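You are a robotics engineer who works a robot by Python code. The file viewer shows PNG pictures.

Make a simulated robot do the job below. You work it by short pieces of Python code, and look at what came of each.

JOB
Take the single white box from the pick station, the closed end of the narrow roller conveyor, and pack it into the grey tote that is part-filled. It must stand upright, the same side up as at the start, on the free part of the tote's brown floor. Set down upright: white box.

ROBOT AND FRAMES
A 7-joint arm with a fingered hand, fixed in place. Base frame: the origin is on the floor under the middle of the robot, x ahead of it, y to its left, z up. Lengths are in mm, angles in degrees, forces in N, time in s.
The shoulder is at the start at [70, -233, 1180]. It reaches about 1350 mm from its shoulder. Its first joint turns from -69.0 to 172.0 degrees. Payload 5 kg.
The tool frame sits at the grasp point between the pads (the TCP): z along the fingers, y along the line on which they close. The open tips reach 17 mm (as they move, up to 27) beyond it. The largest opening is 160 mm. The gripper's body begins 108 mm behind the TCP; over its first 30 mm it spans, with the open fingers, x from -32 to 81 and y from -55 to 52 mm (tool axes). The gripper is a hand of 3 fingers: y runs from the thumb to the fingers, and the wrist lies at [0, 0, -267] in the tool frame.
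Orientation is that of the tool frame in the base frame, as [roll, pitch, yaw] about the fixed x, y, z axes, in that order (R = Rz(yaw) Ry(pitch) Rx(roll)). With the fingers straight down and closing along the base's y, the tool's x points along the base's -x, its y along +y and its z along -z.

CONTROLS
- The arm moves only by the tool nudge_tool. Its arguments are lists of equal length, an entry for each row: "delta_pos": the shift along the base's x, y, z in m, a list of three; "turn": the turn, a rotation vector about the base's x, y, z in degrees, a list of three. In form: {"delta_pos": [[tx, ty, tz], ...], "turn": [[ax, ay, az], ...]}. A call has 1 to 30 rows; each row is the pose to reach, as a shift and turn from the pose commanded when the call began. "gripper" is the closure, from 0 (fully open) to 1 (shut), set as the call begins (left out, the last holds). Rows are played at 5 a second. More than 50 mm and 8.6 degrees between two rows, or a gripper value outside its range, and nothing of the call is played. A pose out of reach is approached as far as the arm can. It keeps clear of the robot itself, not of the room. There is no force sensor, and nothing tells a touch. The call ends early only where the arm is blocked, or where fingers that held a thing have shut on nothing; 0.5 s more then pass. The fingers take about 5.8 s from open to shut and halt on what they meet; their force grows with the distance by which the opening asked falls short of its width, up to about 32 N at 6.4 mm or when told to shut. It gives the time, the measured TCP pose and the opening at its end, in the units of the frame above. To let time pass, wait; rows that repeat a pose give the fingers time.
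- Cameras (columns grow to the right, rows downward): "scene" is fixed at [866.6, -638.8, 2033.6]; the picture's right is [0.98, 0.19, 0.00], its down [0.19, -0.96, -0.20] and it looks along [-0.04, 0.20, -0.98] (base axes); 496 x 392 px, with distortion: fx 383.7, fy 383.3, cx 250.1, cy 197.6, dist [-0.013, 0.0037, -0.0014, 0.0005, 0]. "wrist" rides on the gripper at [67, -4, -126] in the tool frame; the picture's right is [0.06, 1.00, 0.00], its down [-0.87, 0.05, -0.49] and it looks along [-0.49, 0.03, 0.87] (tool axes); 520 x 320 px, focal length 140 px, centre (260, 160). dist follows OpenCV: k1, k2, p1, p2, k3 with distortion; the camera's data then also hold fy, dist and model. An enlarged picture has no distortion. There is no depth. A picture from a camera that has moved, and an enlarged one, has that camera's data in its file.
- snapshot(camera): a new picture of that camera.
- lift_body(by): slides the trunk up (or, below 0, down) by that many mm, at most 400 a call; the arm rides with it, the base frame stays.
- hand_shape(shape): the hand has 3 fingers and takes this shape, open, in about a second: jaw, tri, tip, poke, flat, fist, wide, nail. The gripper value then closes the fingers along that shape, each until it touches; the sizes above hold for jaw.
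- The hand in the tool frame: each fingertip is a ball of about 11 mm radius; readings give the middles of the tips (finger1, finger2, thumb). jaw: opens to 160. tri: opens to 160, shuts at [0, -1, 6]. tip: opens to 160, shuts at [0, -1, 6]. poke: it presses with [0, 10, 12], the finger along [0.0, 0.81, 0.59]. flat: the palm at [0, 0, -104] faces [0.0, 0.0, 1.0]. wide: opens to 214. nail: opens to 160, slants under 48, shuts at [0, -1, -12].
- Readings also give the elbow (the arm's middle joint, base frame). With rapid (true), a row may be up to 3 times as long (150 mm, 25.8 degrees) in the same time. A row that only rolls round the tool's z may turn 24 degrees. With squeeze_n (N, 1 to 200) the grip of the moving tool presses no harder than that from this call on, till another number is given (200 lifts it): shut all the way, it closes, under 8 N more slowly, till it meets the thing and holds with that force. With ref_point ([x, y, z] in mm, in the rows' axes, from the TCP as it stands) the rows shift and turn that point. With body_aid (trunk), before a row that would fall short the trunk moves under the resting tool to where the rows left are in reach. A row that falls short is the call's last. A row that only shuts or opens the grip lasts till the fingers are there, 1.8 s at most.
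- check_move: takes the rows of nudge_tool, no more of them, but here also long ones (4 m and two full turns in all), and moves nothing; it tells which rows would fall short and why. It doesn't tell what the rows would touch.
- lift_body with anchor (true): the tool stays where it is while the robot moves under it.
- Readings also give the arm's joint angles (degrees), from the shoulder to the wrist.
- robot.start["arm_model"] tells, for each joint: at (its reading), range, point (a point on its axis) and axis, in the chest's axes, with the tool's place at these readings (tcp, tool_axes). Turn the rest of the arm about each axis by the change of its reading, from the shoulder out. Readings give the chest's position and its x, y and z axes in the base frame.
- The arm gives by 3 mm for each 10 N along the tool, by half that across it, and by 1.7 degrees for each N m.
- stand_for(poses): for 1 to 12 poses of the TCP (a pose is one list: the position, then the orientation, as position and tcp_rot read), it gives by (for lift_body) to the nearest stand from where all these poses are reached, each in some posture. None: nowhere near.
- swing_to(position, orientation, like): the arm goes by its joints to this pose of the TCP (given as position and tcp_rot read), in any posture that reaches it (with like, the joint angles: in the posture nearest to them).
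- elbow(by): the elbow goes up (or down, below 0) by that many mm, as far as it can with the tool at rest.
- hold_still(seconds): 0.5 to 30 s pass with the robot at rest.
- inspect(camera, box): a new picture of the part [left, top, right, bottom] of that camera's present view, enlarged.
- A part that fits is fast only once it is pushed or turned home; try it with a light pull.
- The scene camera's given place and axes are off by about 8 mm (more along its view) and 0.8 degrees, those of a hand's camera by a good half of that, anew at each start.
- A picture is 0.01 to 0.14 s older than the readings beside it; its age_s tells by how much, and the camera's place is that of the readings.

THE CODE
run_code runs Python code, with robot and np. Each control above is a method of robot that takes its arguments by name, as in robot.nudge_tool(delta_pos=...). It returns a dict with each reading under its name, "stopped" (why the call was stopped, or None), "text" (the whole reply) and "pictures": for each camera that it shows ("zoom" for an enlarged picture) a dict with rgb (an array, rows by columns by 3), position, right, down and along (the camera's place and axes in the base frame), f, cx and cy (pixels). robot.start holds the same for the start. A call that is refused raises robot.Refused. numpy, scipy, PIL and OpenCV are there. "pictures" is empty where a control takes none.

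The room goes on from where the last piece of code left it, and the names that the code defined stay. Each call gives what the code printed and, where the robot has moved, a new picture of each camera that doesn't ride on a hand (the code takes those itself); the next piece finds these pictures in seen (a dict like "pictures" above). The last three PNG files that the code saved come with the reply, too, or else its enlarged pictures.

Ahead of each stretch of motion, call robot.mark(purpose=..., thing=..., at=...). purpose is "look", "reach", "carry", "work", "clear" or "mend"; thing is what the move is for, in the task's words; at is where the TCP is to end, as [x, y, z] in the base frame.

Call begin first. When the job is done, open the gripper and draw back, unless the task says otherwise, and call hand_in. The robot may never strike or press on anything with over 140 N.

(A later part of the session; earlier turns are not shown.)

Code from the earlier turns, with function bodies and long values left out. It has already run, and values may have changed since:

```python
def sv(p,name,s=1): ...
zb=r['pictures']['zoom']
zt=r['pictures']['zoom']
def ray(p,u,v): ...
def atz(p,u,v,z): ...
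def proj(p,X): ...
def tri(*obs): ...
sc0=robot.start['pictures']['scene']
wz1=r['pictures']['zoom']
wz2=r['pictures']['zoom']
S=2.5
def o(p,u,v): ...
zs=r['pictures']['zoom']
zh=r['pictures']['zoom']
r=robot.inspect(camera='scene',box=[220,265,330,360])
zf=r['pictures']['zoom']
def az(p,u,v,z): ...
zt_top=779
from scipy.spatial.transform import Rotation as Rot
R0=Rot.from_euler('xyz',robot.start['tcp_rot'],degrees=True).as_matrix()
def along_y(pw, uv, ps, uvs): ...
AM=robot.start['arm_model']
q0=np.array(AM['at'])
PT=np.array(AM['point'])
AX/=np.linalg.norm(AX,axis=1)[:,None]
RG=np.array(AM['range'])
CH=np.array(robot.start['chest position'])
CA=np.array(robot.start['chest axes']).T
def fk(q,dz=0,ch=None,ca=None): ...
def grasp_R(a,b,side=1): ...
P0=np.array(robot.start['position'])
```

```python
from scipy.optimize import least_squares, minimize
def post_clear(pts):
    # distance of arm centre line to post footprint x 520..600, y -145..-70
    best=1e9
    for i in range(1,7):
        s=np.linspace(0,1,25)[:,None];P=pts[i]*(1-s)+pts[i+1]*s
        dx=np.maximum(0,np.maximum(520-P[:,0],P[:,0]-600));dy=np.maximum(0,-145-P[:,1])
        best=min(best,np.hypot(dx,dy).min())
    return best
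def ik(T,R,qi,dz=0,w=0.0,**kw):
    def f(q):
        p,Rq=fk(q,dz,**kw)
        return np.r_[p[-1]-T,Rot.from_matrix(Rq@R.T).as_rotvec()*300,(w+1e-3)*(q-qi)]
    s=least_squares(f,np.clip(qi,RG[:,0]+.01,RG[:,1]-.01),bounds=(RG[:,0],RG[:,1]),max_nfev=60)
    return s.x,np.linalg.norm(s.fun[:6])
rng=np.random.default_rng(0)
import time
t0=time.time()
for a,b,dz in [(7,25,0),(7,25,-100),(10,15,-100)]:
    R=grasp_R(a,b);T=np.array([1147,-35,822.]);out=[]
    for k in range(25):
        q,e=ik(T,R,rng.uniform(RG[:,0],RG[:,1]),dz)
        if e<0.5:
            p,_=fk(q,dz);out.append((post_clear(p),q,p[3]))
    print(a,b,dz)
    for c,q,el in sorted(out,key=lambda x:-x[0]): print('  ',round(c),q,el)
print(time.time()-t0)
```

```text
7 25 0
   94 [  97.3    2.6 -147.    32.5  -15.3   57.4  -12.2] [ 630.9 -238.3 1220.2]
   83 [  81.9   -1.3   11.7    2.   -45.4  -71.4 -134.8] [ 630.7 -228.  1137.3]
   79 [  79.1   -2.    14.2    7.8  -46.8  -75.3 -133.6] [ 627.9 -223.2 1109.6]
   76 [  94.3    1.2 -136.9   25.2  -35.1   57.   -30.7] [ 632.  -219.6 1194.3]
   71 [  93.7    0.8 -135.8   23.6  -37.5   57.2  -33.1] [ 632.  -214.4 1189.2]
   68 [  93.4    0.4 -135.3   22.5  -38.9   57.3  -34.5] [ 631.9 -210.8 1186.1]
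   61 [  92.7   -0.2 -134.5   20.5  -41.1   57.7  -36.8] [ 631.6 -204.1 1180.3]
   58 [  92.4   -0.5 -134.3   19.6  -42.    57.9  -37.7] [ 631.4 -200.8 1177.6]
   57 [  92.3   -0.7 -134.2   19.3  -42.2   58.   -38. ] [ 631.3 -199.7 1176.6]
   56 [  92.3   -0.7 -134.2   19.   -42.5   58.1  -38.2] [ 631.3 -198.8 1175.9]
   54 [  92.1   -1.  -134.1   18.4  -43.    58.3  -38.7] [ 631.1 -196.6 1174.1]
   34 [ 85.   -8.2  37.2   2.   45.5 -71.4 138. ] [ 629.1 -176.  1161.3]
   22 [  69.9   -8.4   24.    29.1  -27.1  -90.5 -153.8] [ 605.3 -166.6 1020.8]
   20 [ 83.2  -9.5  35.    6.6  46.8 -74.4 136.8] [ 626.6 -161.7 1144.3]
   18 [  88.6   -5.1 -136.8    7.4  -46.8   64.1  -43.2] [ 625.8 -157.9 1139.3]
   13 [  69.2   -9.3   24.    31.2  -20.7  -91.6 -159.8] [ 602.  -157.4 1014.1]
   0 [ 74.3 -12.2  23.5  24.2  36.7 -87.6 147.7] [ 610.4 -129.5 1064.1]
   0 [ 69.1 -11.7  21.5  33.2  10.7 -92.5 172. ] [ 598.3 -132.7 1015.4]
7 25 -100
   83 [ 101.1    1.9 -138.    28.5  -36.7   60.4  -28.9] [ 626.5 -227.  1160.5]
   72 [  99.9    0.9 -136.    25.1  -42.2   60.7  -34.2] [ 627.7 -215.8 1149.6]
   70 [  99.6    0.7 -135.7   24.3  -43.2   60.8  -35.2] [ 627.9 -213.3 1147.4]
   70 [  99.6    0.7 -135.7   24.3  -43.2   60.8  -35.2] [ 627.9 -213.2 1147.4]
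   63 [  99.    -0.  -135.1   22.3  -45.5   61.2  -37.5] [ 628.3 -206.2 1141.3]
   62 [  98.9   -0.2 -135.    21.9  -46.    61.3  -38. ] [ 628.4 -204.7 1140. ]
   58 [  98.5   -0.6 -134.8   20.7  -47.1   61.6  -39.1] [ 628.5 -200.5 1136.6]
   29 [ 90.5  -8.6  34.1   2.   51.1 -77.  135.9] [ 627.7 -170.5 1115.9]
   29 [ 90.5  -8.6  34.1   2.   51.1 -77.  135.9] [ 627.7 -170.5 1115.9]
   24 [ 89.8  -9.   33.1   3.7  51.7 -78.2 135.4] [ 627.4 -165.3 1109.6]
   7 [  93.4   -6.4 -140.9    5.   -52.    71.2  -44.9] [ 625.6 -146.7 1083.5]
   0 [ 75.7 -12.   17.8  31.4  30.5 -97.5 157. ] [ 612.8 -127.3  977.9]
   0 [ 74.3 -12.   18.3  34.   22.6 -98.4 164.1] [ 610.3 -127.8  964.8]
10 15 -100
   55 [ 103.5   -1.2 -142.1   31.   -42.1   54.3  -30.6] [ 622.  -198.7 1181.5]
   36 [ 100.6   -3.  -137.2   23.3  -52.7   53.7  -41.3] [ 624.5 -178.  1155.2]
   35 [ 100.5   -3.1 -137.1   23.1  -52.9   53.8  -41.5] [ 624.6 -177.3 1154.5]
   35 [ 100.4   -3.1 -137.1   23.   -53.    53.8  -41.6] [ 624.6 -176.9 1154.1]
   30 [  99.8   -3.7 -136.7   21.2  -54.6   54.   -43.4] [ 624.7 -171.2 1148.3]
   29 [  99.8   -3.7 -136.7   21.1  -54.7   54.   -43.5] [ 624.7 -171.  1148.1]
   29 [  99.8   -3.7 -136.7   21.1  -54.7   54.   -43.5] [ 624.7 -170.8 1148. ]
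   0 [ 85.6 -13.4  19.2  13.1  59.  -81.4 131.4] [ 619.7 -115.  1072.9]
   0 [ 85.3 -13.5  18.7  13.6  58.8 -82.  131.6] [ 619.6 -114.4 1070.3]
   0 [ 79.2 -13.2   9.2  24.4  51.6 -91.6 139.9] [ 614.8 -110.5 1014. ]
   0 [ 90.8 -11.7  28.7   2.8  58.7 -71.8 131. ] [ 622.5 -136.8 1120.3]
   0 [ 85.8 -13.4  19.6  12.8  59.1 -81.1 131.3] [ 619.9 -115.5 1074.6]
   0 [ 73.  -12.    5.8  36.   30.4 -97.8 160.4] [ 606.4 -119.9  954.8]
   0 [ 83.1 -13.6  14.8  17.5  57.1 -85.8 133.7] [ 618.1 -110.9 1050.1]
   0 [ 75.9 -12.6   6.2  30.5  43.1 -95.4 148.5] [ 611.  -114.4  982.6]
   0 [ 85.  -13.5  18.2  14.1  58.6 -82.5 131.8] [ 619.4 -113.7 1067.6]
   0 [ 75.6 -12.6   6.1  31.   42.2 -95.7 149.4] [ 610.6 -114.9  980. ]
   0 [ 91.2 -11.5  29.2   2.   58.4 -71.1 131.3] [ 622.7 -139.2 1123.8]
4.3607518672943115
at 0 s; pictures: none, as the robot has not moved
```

```python
def best_posture(T,R,dz,seeds,m=6):
    out=[]
    for qi in seeds:
        q,e=ik(T,R,np.array(qi,float),dz)
        if e>1: continue
        def con(q):
            p,Rq=fk(q,dz);return np.r_[(p[-1]-T)/10,Rot.from_matrix(Rq@R.T).as_rotvec()*30]
        s=minimize(lambda q:-post_clear(fk(q,dz)[0])/10,q,constraints=[dict(type='eq',fun=con)],bounds=list(zip(RG[:,0]+m,RG[:,1]-m)),method='SLSQP',options=dict(maxiter=60))
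        if np.abs(con(s.x)).max()<0.05: out.append((round(-s.fun*10),s.x,fk(s.x,dz)[0][3]))
    return out
seeds=[[97,3,-140,32,-15,57,-12],[80,5,11,10,-45,-71,-134],[90,10,-90,30,0,30,-60],[97,3,140,32,15,57,40]]
t0=time.time()
for a,b in [(7,25),(7,40),(7,55),(12,30),(12,45),(20,30)]:
    for dz in (100,0,-150):
        R=grasp_R(a,b);T=np.array([1147,-35,822.])
        out=sorted(best_posture(T,R,dz,seeds),key=lambda x:-x[0])
        print(a,b,dz,out[:1])
print(time.time()-t0)
```

```text
7 25 100 [(67, array([  73.9,   -3.3,   16.2,    8. ,  -30.1,  -72.5, -151.4]), array([ 618.7, -211.8, 1158.6]))]
7 25 0 [(87, array([  95.8,    2.3, -141. ,   29.3,  -26.7,   57. ,  -22.7]), array([ 631.6, -231.6, 1207.9]))]
7 25 -150 [(85, array([ 104.6,    2. , -141. ,   30.2,  -33. ,   63.3,  -24. ]), array([ 620.7, -229.4, 1143.4]))]
7 40 100 [(111, array([  83.7,    5.1, -140.4,   20.5,    3.5,   60.9,   -4.7]), array([ 624.4, -258.7, 1189. ]))]
7 40 0 [(140, array([  93.4,    9. , -137.5,   33. ,   -4.8,   58.3,   -8.6]), array([ 628.9, -295.5, 1185.8]))]
7 40 -150 [(152, array([ 103.5,   10.4, -137.9,   37.9,   -7. ,   61.9,   -5.1]), array([ 617.5, -309.4, 1133.1]))]
7 55 100 []
7 55 0 [(163, array([  86.5,   12.4, -124.4,   28.6,    0.6,   62.7,   -9.4]), array([ 622.3, -323.7, 1124.7]))]
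7 55 -150 [(189, array([  97.3,   15.9, -124.3,   37.6,   -3.8,   62.5,   -6.4]), array([ 616.5, -357. , 1078.2]))]
12 30 100 [(121, array([  90.1,    6.5, -136.4,   34.3,  -18. ,   45.5,  -20.6]), array([ 630.5, -271.2, 1254.1]))]
12 30 0 [(138, array([  96.8,    8.9, -131.5,   39.7,  -26.9,   45.3,  -24.7]), array([ 627.7, -292.4, 1221.8]))]
12 30 -150 [(141, array([ 107. ,    9.1, -135. ,   42.9,  -26.7,   51.5,  -18.9]), array([ 611.6, -295.4, 1168. ]))]
12 45 100 [(154, array([  84.9,   11.1, -127.9,   32.2,   -7.2,   50.1,  -17.6]), array([ 622.1, -312.5, 1207.7]))]
12 45 0 [(179, array([  92. ,   14.7, -123.3,   40.2,  -16.8,   48.4,  -21.6]), array([ 621.2, -344.9, 1179. ]))]
12 45 -150 [(192, array([ 102. ,   16.2, -124.1,   44.9,  -20.2,   51.4,  -17.5]), array([ 609.9, -359.8, 1123.3]))]
20 30 100 [(170, array([  85.3,   13.7, -107.4,   42. ,  -38.8,   22.1,  -44. ]), array([ 620.8, -331.7, 1223.2]))]
20 30 0 [(185, array([  91. ,   15.9, -104.7,   46.7,  -44.7,   21.5,  -42.9]), array([ 619.6, -352.4, 1179.9]))]
20 30 -150 [(187, array([ 101.9,   15.9, -109.8,   49.1,  -47.4,   28.4,  -36.8]), array([ 610.1, -353.4, 1130.8]))]
7.3371264934539795
at 0 s; pictures: none, as the robot has not moved
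```

```python
r=robot.inspect(camera='scene',box=[110,0,270,190]); zp=r['pictures']['zoom']; sv(zp,'zp.png',2.5)
r=robot.inspect(camera='scene',box=[365,100,445,165]); zr=r['pictures']['zoom']; sv(zr,'zr.png',2.5)
A_,B_=10,34
RG_=grasp_R(A_,B_)
for T in [(1147,-35,826),(1147,-35,930),(1140,-70,900),(1110,-260,980),(1080,-300,1000)]:
    print(T,best_posture(np.array(T,float),RG_,0,seeds[:1]))
Tv=np.array([1100,-260,980.])
for qs in ([97,20,-125,55,-25,45,-20],[97,25,-110,55,-35,35,-30]):
    q1,e=ik(Tv,RG_,np.array(qs,float),w=0.02); print(q1,e)
for s in np.linspace(0,1,11):
    p,R=fk(q0+(q1-q0)*s); d=(Tv-P0)/np.linalg.norm(Tv-P0); v=p[-1]-P0
    print(round(s,1),p[-1],'elb',p[3],'dev',round(np.linalg.norm(v-d*(v@d))),'post',round(post_clear(p)),np.round(R[:,2],1))
RP_=Rot.from_euler('z',-90,degrees=True).as_matrix()@grasp_R(0,B_)
q2,e=ik(np.array([965,-736,755.]),RP_,q1,w=0.01);print(q2,e,fk(q2)[0])
r=robot.check_move(delta_pos=[[0.05,0,0]],turn=[[0,0,0]]);print({k:v for k,v in r.items() if k!='pictures'})
```

```text
(1147, -35, 826) [(140, array([  96.4,    9.1, -134.8,   38.2,  -18.2,   50.8,  -18.2]), array([ 627.7, -295.5, 1215.7]))]
(1147, -35, 930) [(147, array([ 103.3,    9.8, -135.4,   41.1,  -20. ,   53.8,  -15.8]), array([ 618.5, -302.9, 1282.6]))]
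(1140, -70, 900) [(169, array([ 101.8,   12.9, -132.6,   42.9,  -23.9,   51.8,  -21.7]), array([ 616.6, -331.7, 1268. ]))]
(1110, -260, 980) [(260, array([ 109.8,   24.5, -138.3,   48.4,  -24.4,   59.2,  -27.5]), array([ 569.5, -443.7, 1329.9]))]
(1080, -300, 1000) [(294, array([ 112.3,   29.4, -135.1,   53. ,  -32.7,   57.4,  -34.8]), array([ 544.4, -485.5, 1346.3]))]
[ 110.4   25.9 -136.6   50.9  -27.1   57.3  -29.4] 0.002902533945480273
[ 107.5   26.2 -127.6   47.5  -41.4   55.1  -41.2] 0.007259943908857436
0.0 [ 402.  -559.7  965.2] elb [  23.3 -752.2 1393.1] dev 7 post 413 [ 0. -0. -1.]
0.1 [ 455.6 -548.1  924.3] elb [  34.  -780.6 1306.5] dev 38 post 408 [ 0.   0.2 -1. ]
0.2 [ 518.5 -526.6  883.6] elb [  69.3 -794.2 1226.7] dev 81 post 382 [ 0.1  0.5 -0.9]
0.3 [ 588.  -493.6  845.5] elb [ 125.8 -793.  1161. ] dev 121 post 349 [ 0.1  0.6 -0.8]
0.4 [ 660.8 -450.   813. ] elb [ 198.1 -777.5 1115.2] dev 155 post 311 [ 0.1  0.7 -0.7]
0.5 [ 734.1 -400.   789.5] elb [ 279.1 -748.5 1093.2] dev 181 post 288 [ 0.1  0.8 -0.6]
0.6 [ 806.6 -350.4  778.3] elb [ 361.4 -707.3 1096.4] dev 197 post 291 [ 0.   0.8 -0.6]
0.7 [ 878.9 -308.6  783.8] elb [ 437.5 -655.5 1123.9] dev 196 post 323 [ 0.   0.8 -0.6]
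0.8 [ 952.7 -280.   812.9] elb [ 500.8 -594.9 1172.7] dev 168 post 364 [ 0.   0.7 -0.7]
0.9 [1028.1 -265.4  875. ] elb [ 546.  -527.3 1237.9] dev 106 post 317 [ 0.1  0.7 -0.7]
1.0 [1100. -260.  980.] elb [ 569.5 -454.3 1313.8] dev 0 post 267 [ 0.2  0.6 -0.8]
[  97.8   61.9 -121.7   68.8  -34.2    5.6   13.6] 0.003509364194542375 [[  69.6 -145.4 1179.8]
 [  69.5 -233.3 1179.8]
 [ 148.2 -381.9 1190.6]
 [ 362.4 -713.5 1200.1]
 [ 761.6 -727.1 1052.7]
 [ 815.9 -736.   976.1]
 [ 846.6 -736.   930.5]
 [ 965.  -736.   755. ]]
{'stopped': None, 'text': 'every row is in reach\nfingertips at the last pose, as now bent (base frame): [[438.0, -474.0, 955.0], [468.0, -474.0, 955.0], [453.0, -656.0, 957.0]]', 'every row is in reach': '', 'fingertips at the last pose, as now bent (base frame)': [[438.0, -474.0, 955.0], [468.0, -474.0, 955.0], [453.0, -656.0, 957.0]]}
at 0 s; pictures: scene, zp.png, zr.png
```

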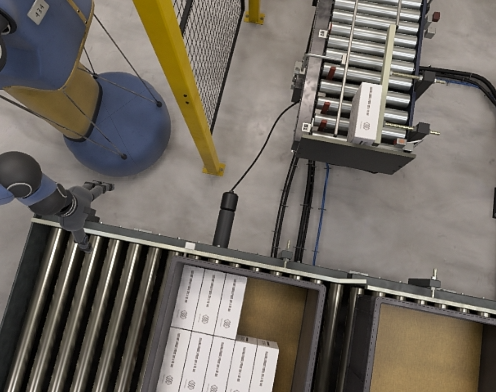

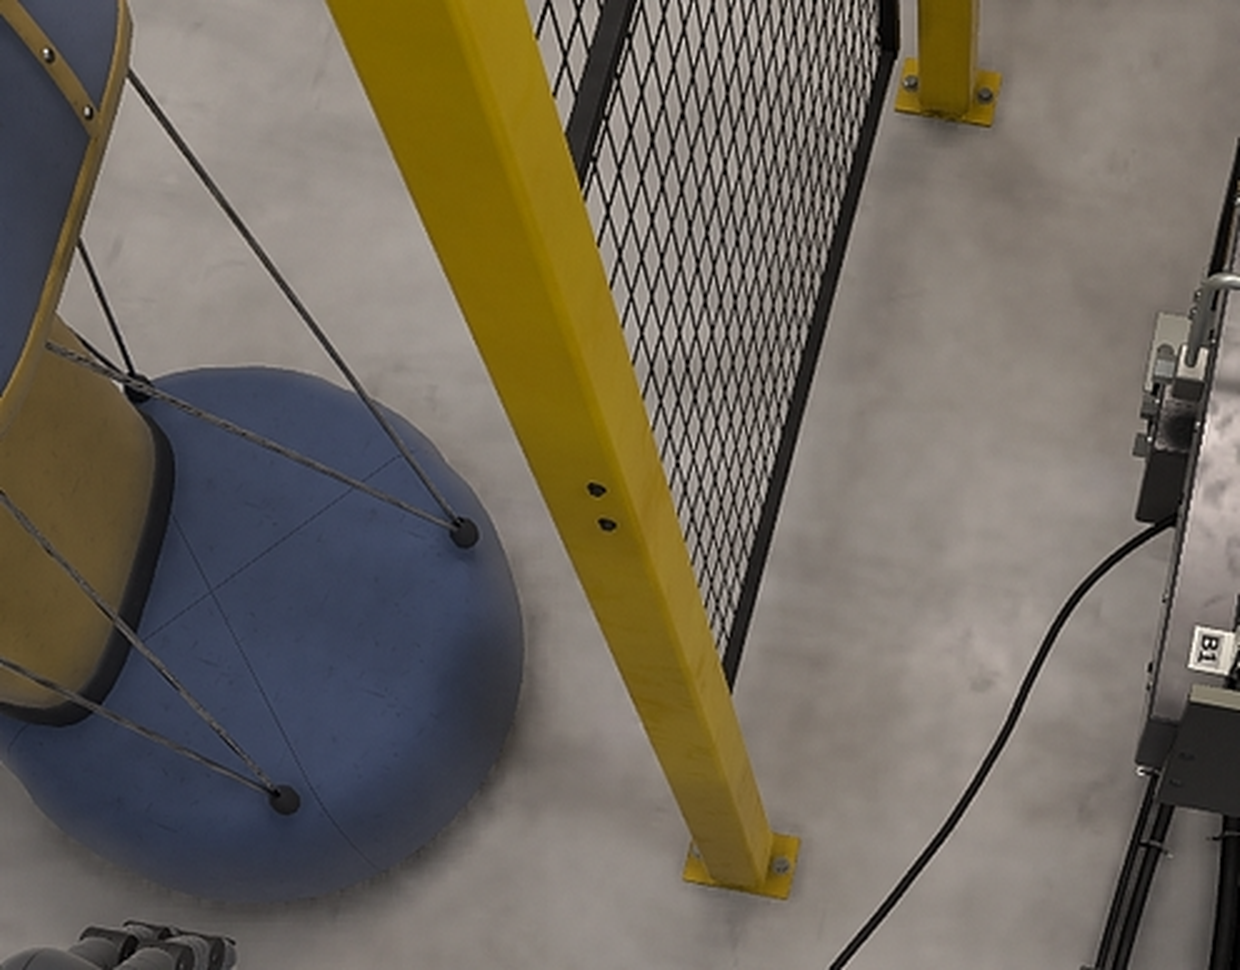

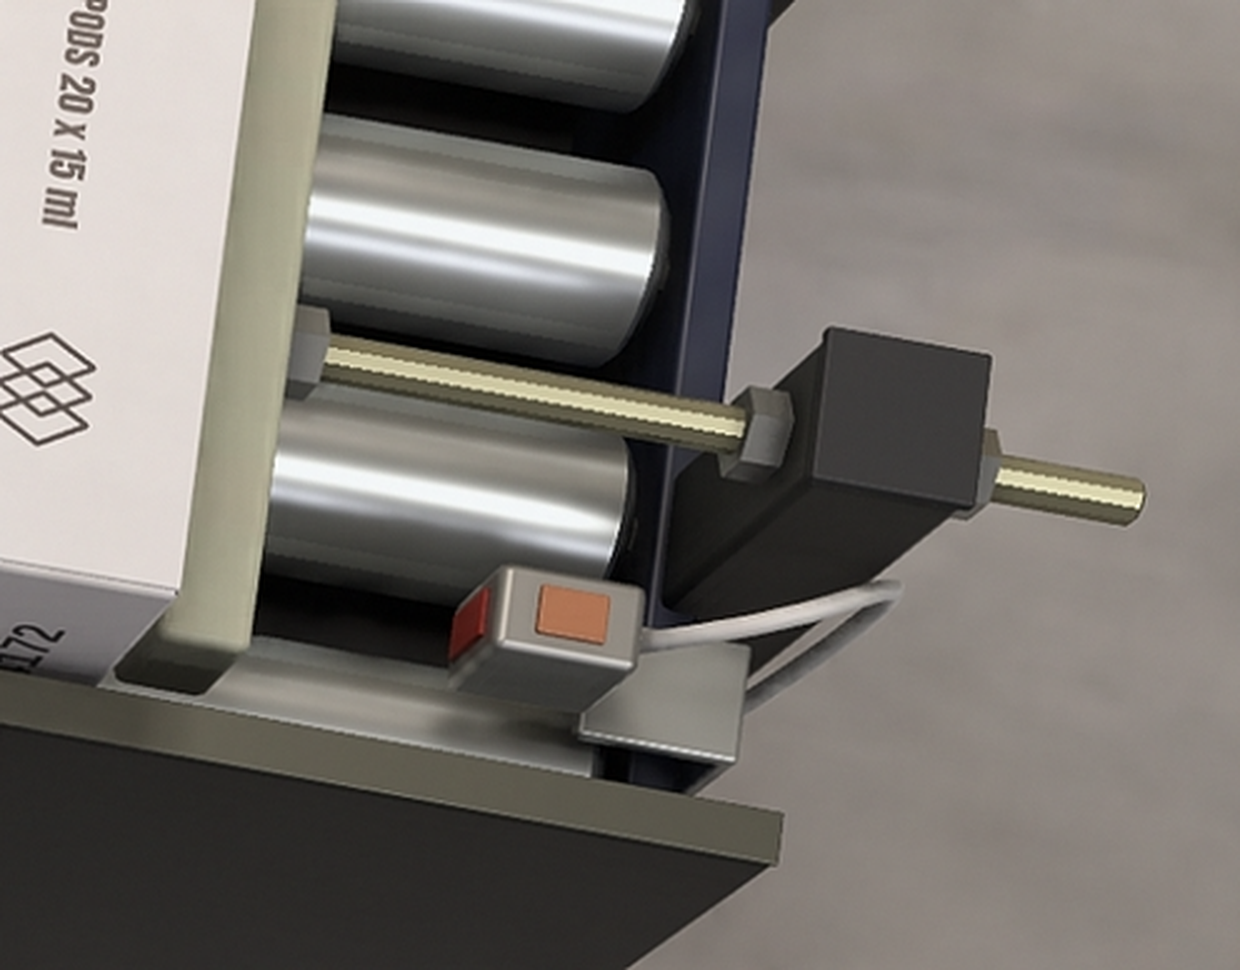

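```python
print('post top corner / base',[ (z,az(zr,826,330,z)[:2]) for z in (800,810,820,830,840)],az(zr,672,480,722))
print('rail end',[ (z,az(zr,163,643,z)[:2],az(zr,113,680,z-30)[:2]) for z in (790,800,810,820,830)])
Tv=np.array([1120,-230,950.])
q1,e=ik(Tv,RG_,np.array([108,22,-136,50,-25,56,-26.]),w=0.02);print(q1,e)
ss=np.linspace(0,1,9)
def path(qa,qb): return [fk(qa+(qb-qa)*s) for s in ss]
def cost(qv):
    L=path(q0,qv)+path(qv,q1)[1:]
    P=np.array([p[-1] for p,_ in L])
    rot=sum(Rot.from_matrix(L[i+1][1]@L[i][1].T).magnitude() for i in range(len(L)-1))
    return np.linalg.norm(np.diff(P,axis=0),axis=1).sum()+150*rot+0.05*(np.maximum(0,945-P[:,2])**2).sum()+0.5*(np.linalg.norm(qv-q0)+np.linalg.norm(q1-qv))
res=[]
for f in (0.35,0.55,0.75):
    s=minimize(cost,q0+(q1-q0)*f,bounds=list(zip(RG[:,0]+6,RG[:,1]-6)),method='L-BFGS-B',options=dict(maxiter=40));res.append(s);print(s.fun,s.x)
qv=min(res,key=lambda s:s.fun).x
for p,R in path(q0,qv)+path(qv,q1): print(p[-1],'elb',p[3],'post',round(post_clear(p)),Rot.from_matrix(R).as_euler('xyz',degrees=True))
```

```text
post top corner / base [(800, array([1333.8,  -15.4])), (810, array([1330.1,  -20.4])), (820, array([1326.3,  -25.5])), (830, array([1322.5,  -30.5])), (840, array([1318.7,  -35.6]))] [1330.7  -22.   722. ]
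rail end [(790, array([1196.5, -116.1]), array([1194.1, -114.8])), (800, array([1193.8, -120.3]), array([1191.5, -118.9])), (810, array([1191.2, -124.5]), array([1188.9, -123.1])), (820, array([1188.5, -128.7]), array([1186.4, -127.2])), (830, array([1185.9, -132.9]), array([1183.8, -131.3]))]
[ 107.1   22.6 -136.8   46.8  -24.1   57.5  -26.9] 0.0009135325569201988
1237.6677716431147 [ 119.    90.2 -101.8  118.9  -75.7   25.5  -12. ]
1237.6677718530989 [ 119.    90.2 -101.8  118.9  -75.7   25.5  -12. ]
1237.6677714699335 [ 119.    90.2 -101.8  118.9  -75.7   25.5  -12. ]
[ 402.  -559.7  965.2] elb [  23.3 -752.2 1393.1] post 413 [-179.7    0.  -180. ]
[ 410.  -564.5  959.5] elb [  -4.5 -764.7 1349.8] post 434 [ 175.2    3.3 -177.7]
[ 424.5 -562.   952.7] elb [ -17.6 -775.1 1304.9] post 428 [ 170.4    7.  -174.3]
[ 445.4 -553.2  947.6] elb [ -16.6 -783.4 1262.4] post 415 [ 166.5   11.3 -170. ]
[ 471.4 -540.   946.4] elb [  -3.6 -789.4 1226.3] post 398 [ 163.9   16.  -164.7]
[ 500.6 -524.2  950.8] elb [  18.6 -793.5 1199.5] post 380 [ 162.8   20.8 -158.5]
[ 531.1 -508.   961.4] elb [  46.5 -795.7 1184.2] post 363 [ 163.6   25.3 -151.3]
[ 561.1 -493.7  978.3] elb [  76.1 -796.1 1181.1] post 349 [ 166.3   29.2 -143.2]
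[ 588.9 -483.5 1001.3] elb [ 103.5 -795.  1190. ] post 339 [ 170.7   31.9 -134.2]
[ 588.9 -483.5 1001.3] elb [ 103.5 -795.  1190. ] post 339 [ 170.7   31.9 -134.2]
[ 666.  -461.5  999.4] elb [ 177.3 -783.9 1224.3] post 323 [ 167.2   33.8 -133.2]
[ 742.2 -438.7  990.5] elb [ 250.5 -761.1 1253.6] post 326 [ 165.2   35.3 -131.7]
[ 816.3 -415.2  977. ] elb [ 321.2 -727.2 1277.4] post 346 [ 165.2   36.5 -129.2]
[ 887.3 -390.1  961.9] elb [ 387.8 -682.9 1295.3] post 378 [ 167.1   37.5 -125.2]
[ 954.1 -361.9  948.9] elb [ 448.7 -629.3 1307.2] post 395 [ 170.9   38.  -119.3]
[1016.2 -328.   941.1] elb [ 502.3 -567.6 1313.1] post 352 [ 176.4   37.9 -111.3]
[1072.1 -285.1  941.1] elb [ 547.3 -499.  1313.5] post 301 [-177.    36.6 -101.4]
[1120. -230.  950.] elb [ 582.7 -425.1 1308.6] post 244 [-170.   34.  -90.]
at 0 s; pictures: none, as the robot has not moved
```

```python
def eul(R): return Rot.from_matrix(R).as_euler('xyz',degrees=True).tolist()
def show(r): print({k:r.get(k) for k in ('stopped','clock','position','tcp_rot','grip_width','fingertips','joint angles','elbow','chest position')})
pv,Rv=fk(qv)
robot.mark(purpose='reach',thing='white box',at=[1147,-33,824])
r=robot.swing_to(position=pv[-1].tolist(),orientation=eul(Rv),like=qv.tolist());show(r)
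qa=np.array(r['joint angles'])
L=path(qa,q1)
print('min z',min(p[-1][2] for p,_ in L),'post',min(post_clear(p) for p,_ in L))
if r['stopped'] is None and min(p[-1][2] for p,_ in L)>915:
    r=robot.swing_to(position=Tv.tolist(),orientation=eul(RG_),like=q1.tolist());show(r)
w1=robot.snapshot(camera='wrist')['pictures']['wrist'];sv(w1,'w1.png',2.5)
last=r
```

```text
{'stopped': None, 'clock': 7.6, 'position': [590.3, -485.2, 1000.1], 'tcp_rot': [170.3, 31.9, -134.7], 'grip_width': 159.6, 'fingertips': [[14.9, 90.2, 7.2], [-14.8, 90.3, 5.7], [-0.4, -91.8, 5.3]], 'joint angles': [102.4, 90.0, -84.5, 119.5, -76.0, 25.6, -10.8], 'elbow': [108.3, -793.6, 1188.5], 'chest position': [1.7, -7.4, 1178.2]}
min z 912.8751353362106 post 243.90833254956152
at 8 s; pictures: scene, w1.png
```

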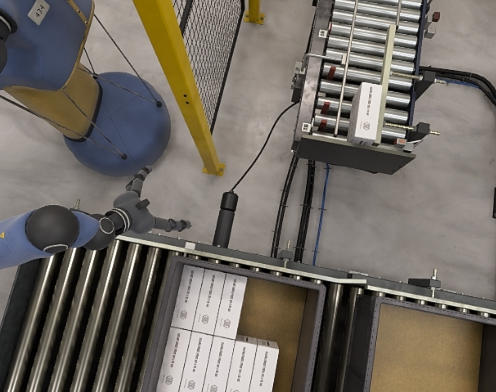

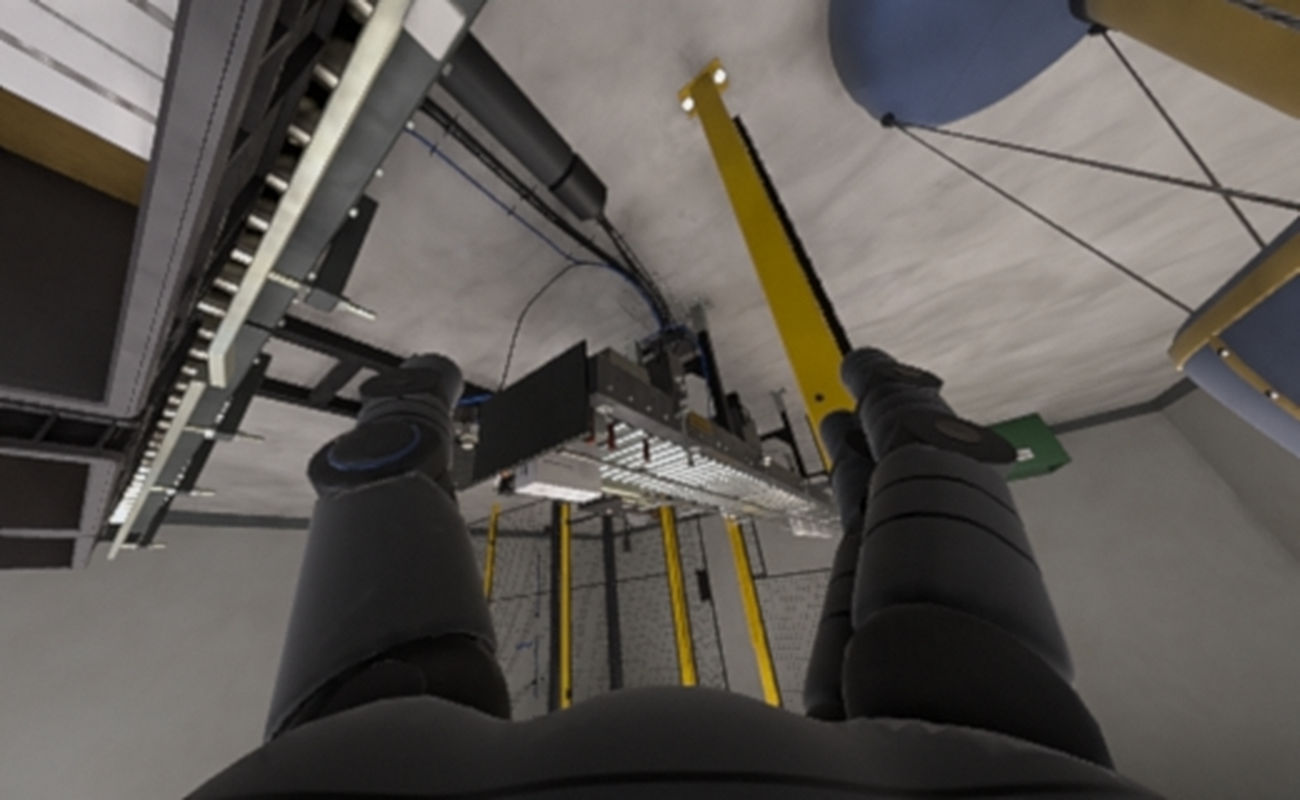

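```python
w1b=robot.inspect(camera='wrist',box=[182,158,269,212])['pictures']['zoom'];sv(w1b,'w1b.png',2.5)
w1t=robot.inspect(camera='wrist',box=[0,0,160,100])['pictures']['zoom'];sv(w1t,'w1t.png',2.5)
w1u=robot.inspect(camera='wrist',box=[0,90,160,190])['pictures']['zoom'];sv(w1u,'w1u.png',2.5)
st1=last
for p,R in L: print(p[-1],'elb',p[3],'post',round(post_clear(p)),Rot.from_matrix(R).as_euler('xyz',degrees=True))
```

```text
[ 587.3 -478.7 1005.8] elb [ 105.4 -794.9 1191.5] post 334 [ 170.6   31.7 -134.5]
[ 666.6 -442.1  994.7] elb [ 186.2 -783.3 1206.1] post 305 [ 165.1   34.9 -133.8]
[ 742.9 -407.2  977.2] elb [ 263.7 -759.9 1221.7] post 299 [ 161.5   37.3 -132.7]
[ 815.5 -374.9  955.8] elb [ 336.4 -725.5 1237.7] post 315 [ 160.4   39.  -130.7]
[ 884.  -346.1  934.5] elb [ 402.7 -680.9 1253.8] post 348 [ 161.8   40.1 -127. ]
[ 948.8 -320.2  918.4] elb [ 461.4 -627.2 1269.4] post 390 [ 166.1   40.7 -121. ]
[1010.1 -295.1  912.9] elb [ 511.5 -565.8 1284. ] post 348 [ 172.8   40.2 -112.6]
[1067.7 -266.8  922.5] elb [ 552.2 -498.  1297.2] post 299 [-178.9   38.1 -102. ]
[1120. -230.  950.] elb [ 582.7 -425.1 1308.6] post 244 [-170.   34.  -90.]
at 8 s; pictures: w1b.png, w1t.png, w1u.png
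```

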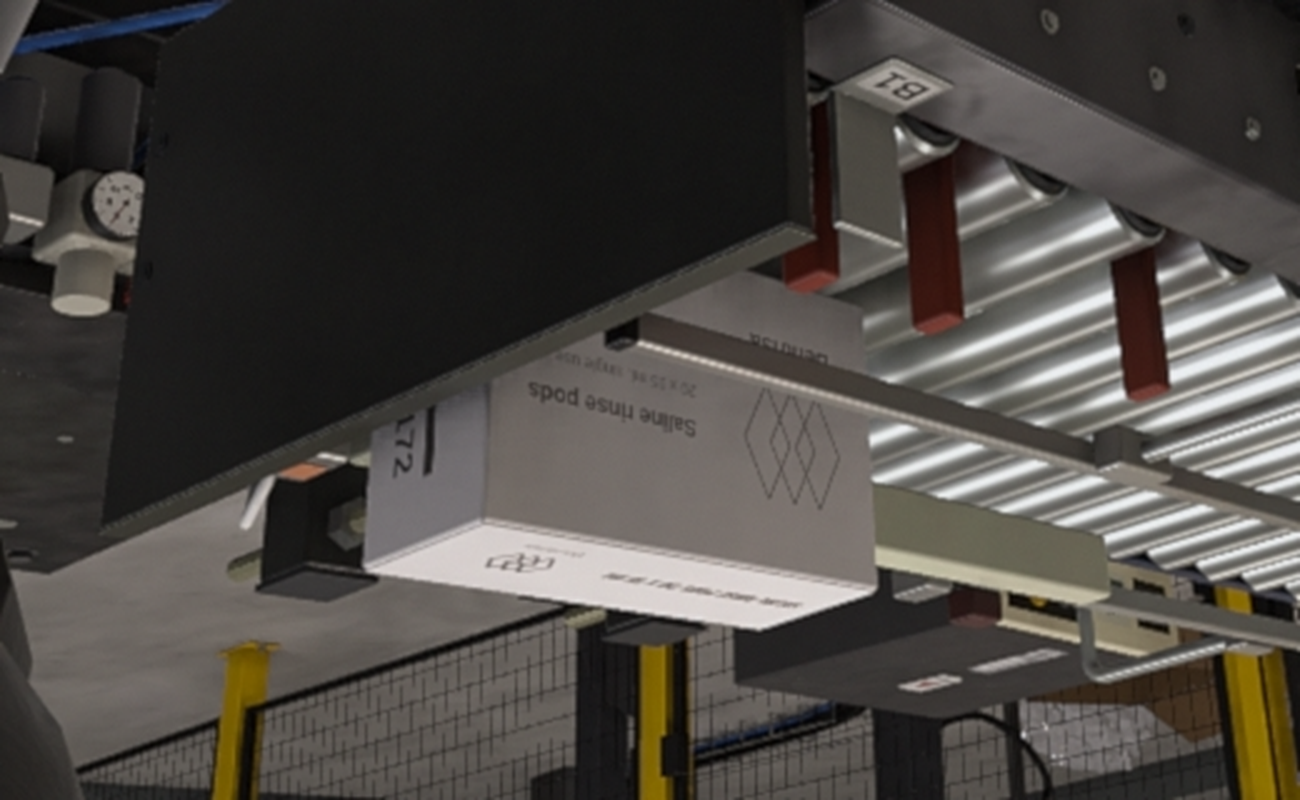

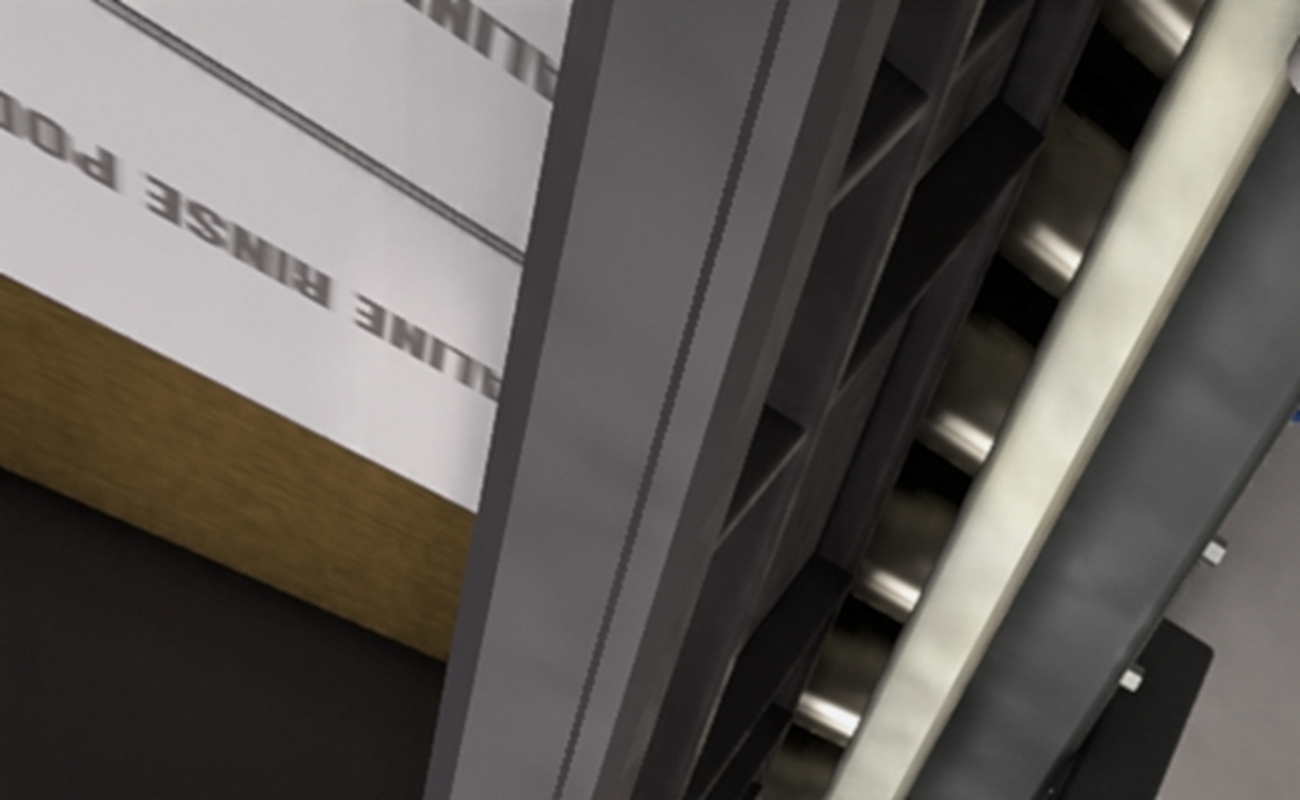

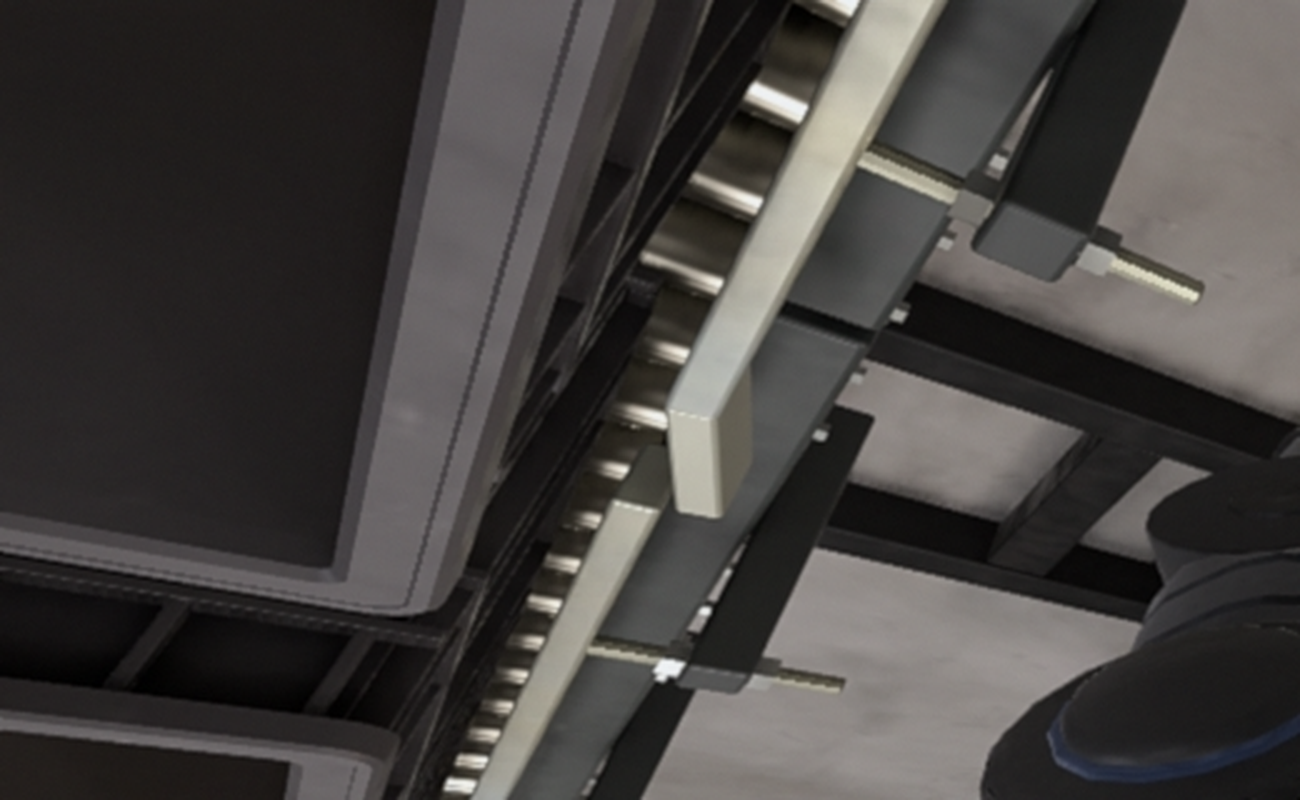

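```python
for n,a,b in [('NL',(473,757),(483,520)),('NR',(711,794),(364,568)),('FR',(789,176),(760,629)),('FL',(560,137),(876,588)),('FLbot',(447,330),(862,308))]:
    print(n,tri(o(zb,*a),o(w1b,*b)))
print('plate',tri(o(zs,290,712),o(w1b,815,236)),tri(o(zs,935,843),o(w1b,101,529)))
print('rail far top',tri(o(zs,793,84),o(w1b,1108,594)))
print('rim far inner',tri(o(zf,1080,255),o(w1u,345,580)))
print('floor edge',along_y(w1t,(440,659),zf,(948,245)),'box edge',along_y(w1t,(300,423),zf,(320,220)))
r=robot.swing_to(position=Tv.tolist(),orientation=eul(RG_),like=q1.tolist());show(r);last=st2=r
w2=robot.snapshot(camera='wrist')['pictures']['wrist'];sv(w2,'w2.png',2.5)
```

```text
NL (array([1114.7, -138.5,  858.1]), [4.8, 4.8])
NR (array([1182.4, -137.4,  859. ]), [5.4, 5.4])
FR (array([1180.5,   55.6,  861. ]), [5.4, 5.4])
FL (array([1113.8,   57. ,  858.3]), [5.1, 5.1])
FLbot (array([1113. ,   55.9,  735.2]), [5.5, 5.5])
plate (array([ 949.7, -143.9,  807.9]), [3.0, 3.0]) (array([1333.9, -155.1,  810.4]), [5.9, 5.9])
rail far top (array([1194.1,  327.7,  811.1]), [6.4, 6.4])
rim far inner (array([1077. , -639.3,  869.4]), [4.2, 4.2])
floor edge (array([1072.3, -703.4,  647.6]), array([1072.3, -639.9,  647.6])) box edge (array([ 857.7, -689.6,  771.1]), array([ 857.7, -670.6,  771.1]))
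{'stopped': None, 'clock': 14.2, 'position': [1120.7, -230.1, 950.6], 'tcp_rot': [-170.3, 34.2, -90.2], 'grip_width': 159.7, 'fingertips': [[15.2, 90.2, 6.5], [-14.8, 90.3, 5.7], [-0.4, -91.8, 5.3]], 'joint angles': [107.7, 23.4, -134.2, 48.2, -28.4, 56.1, -29.8], 'elbow': [578.4, -428.6, 1312.3], 'chest position': [7.1, -4.3, 1176.7]}
at 14 s; pictures: scene, w2.png
```

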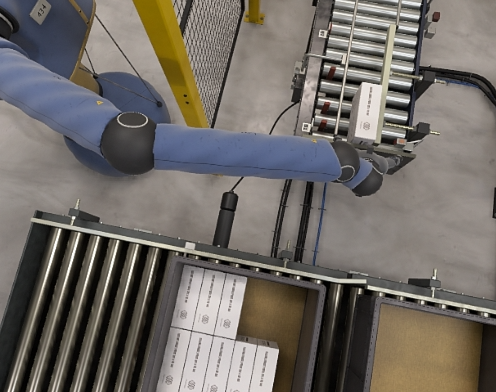

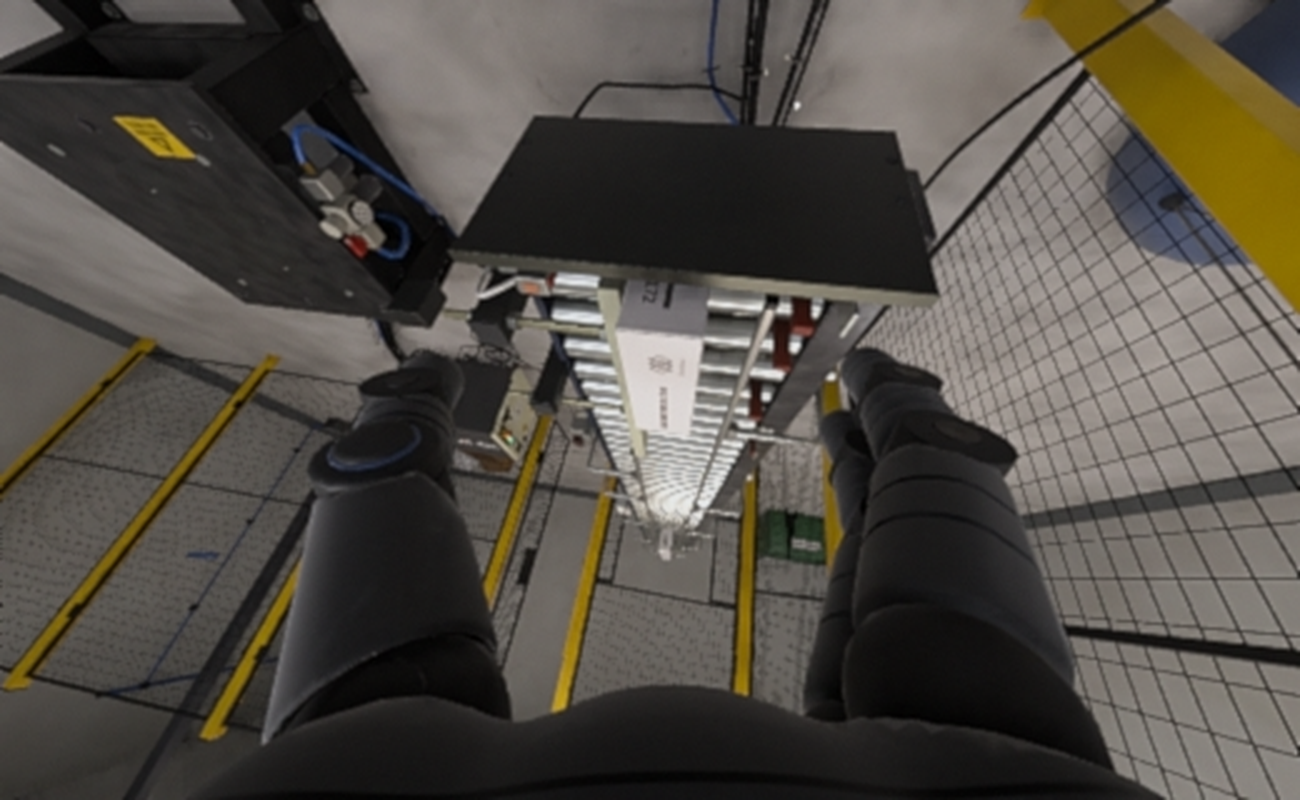

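```python
w2b=robot.inspect(camera='wrist',box=[195,100,335,186])['pictures']['zoom'];sv(w2b,'w2b.png',2.5)
z2h=robot.inspect(camera='scene',box=[325,130,415,200])['pictures']['zoom'];sv(z2h,'z2h.png',2.5)
```

```text
at 14 s; pictures: w2b.png, z2h.png
```

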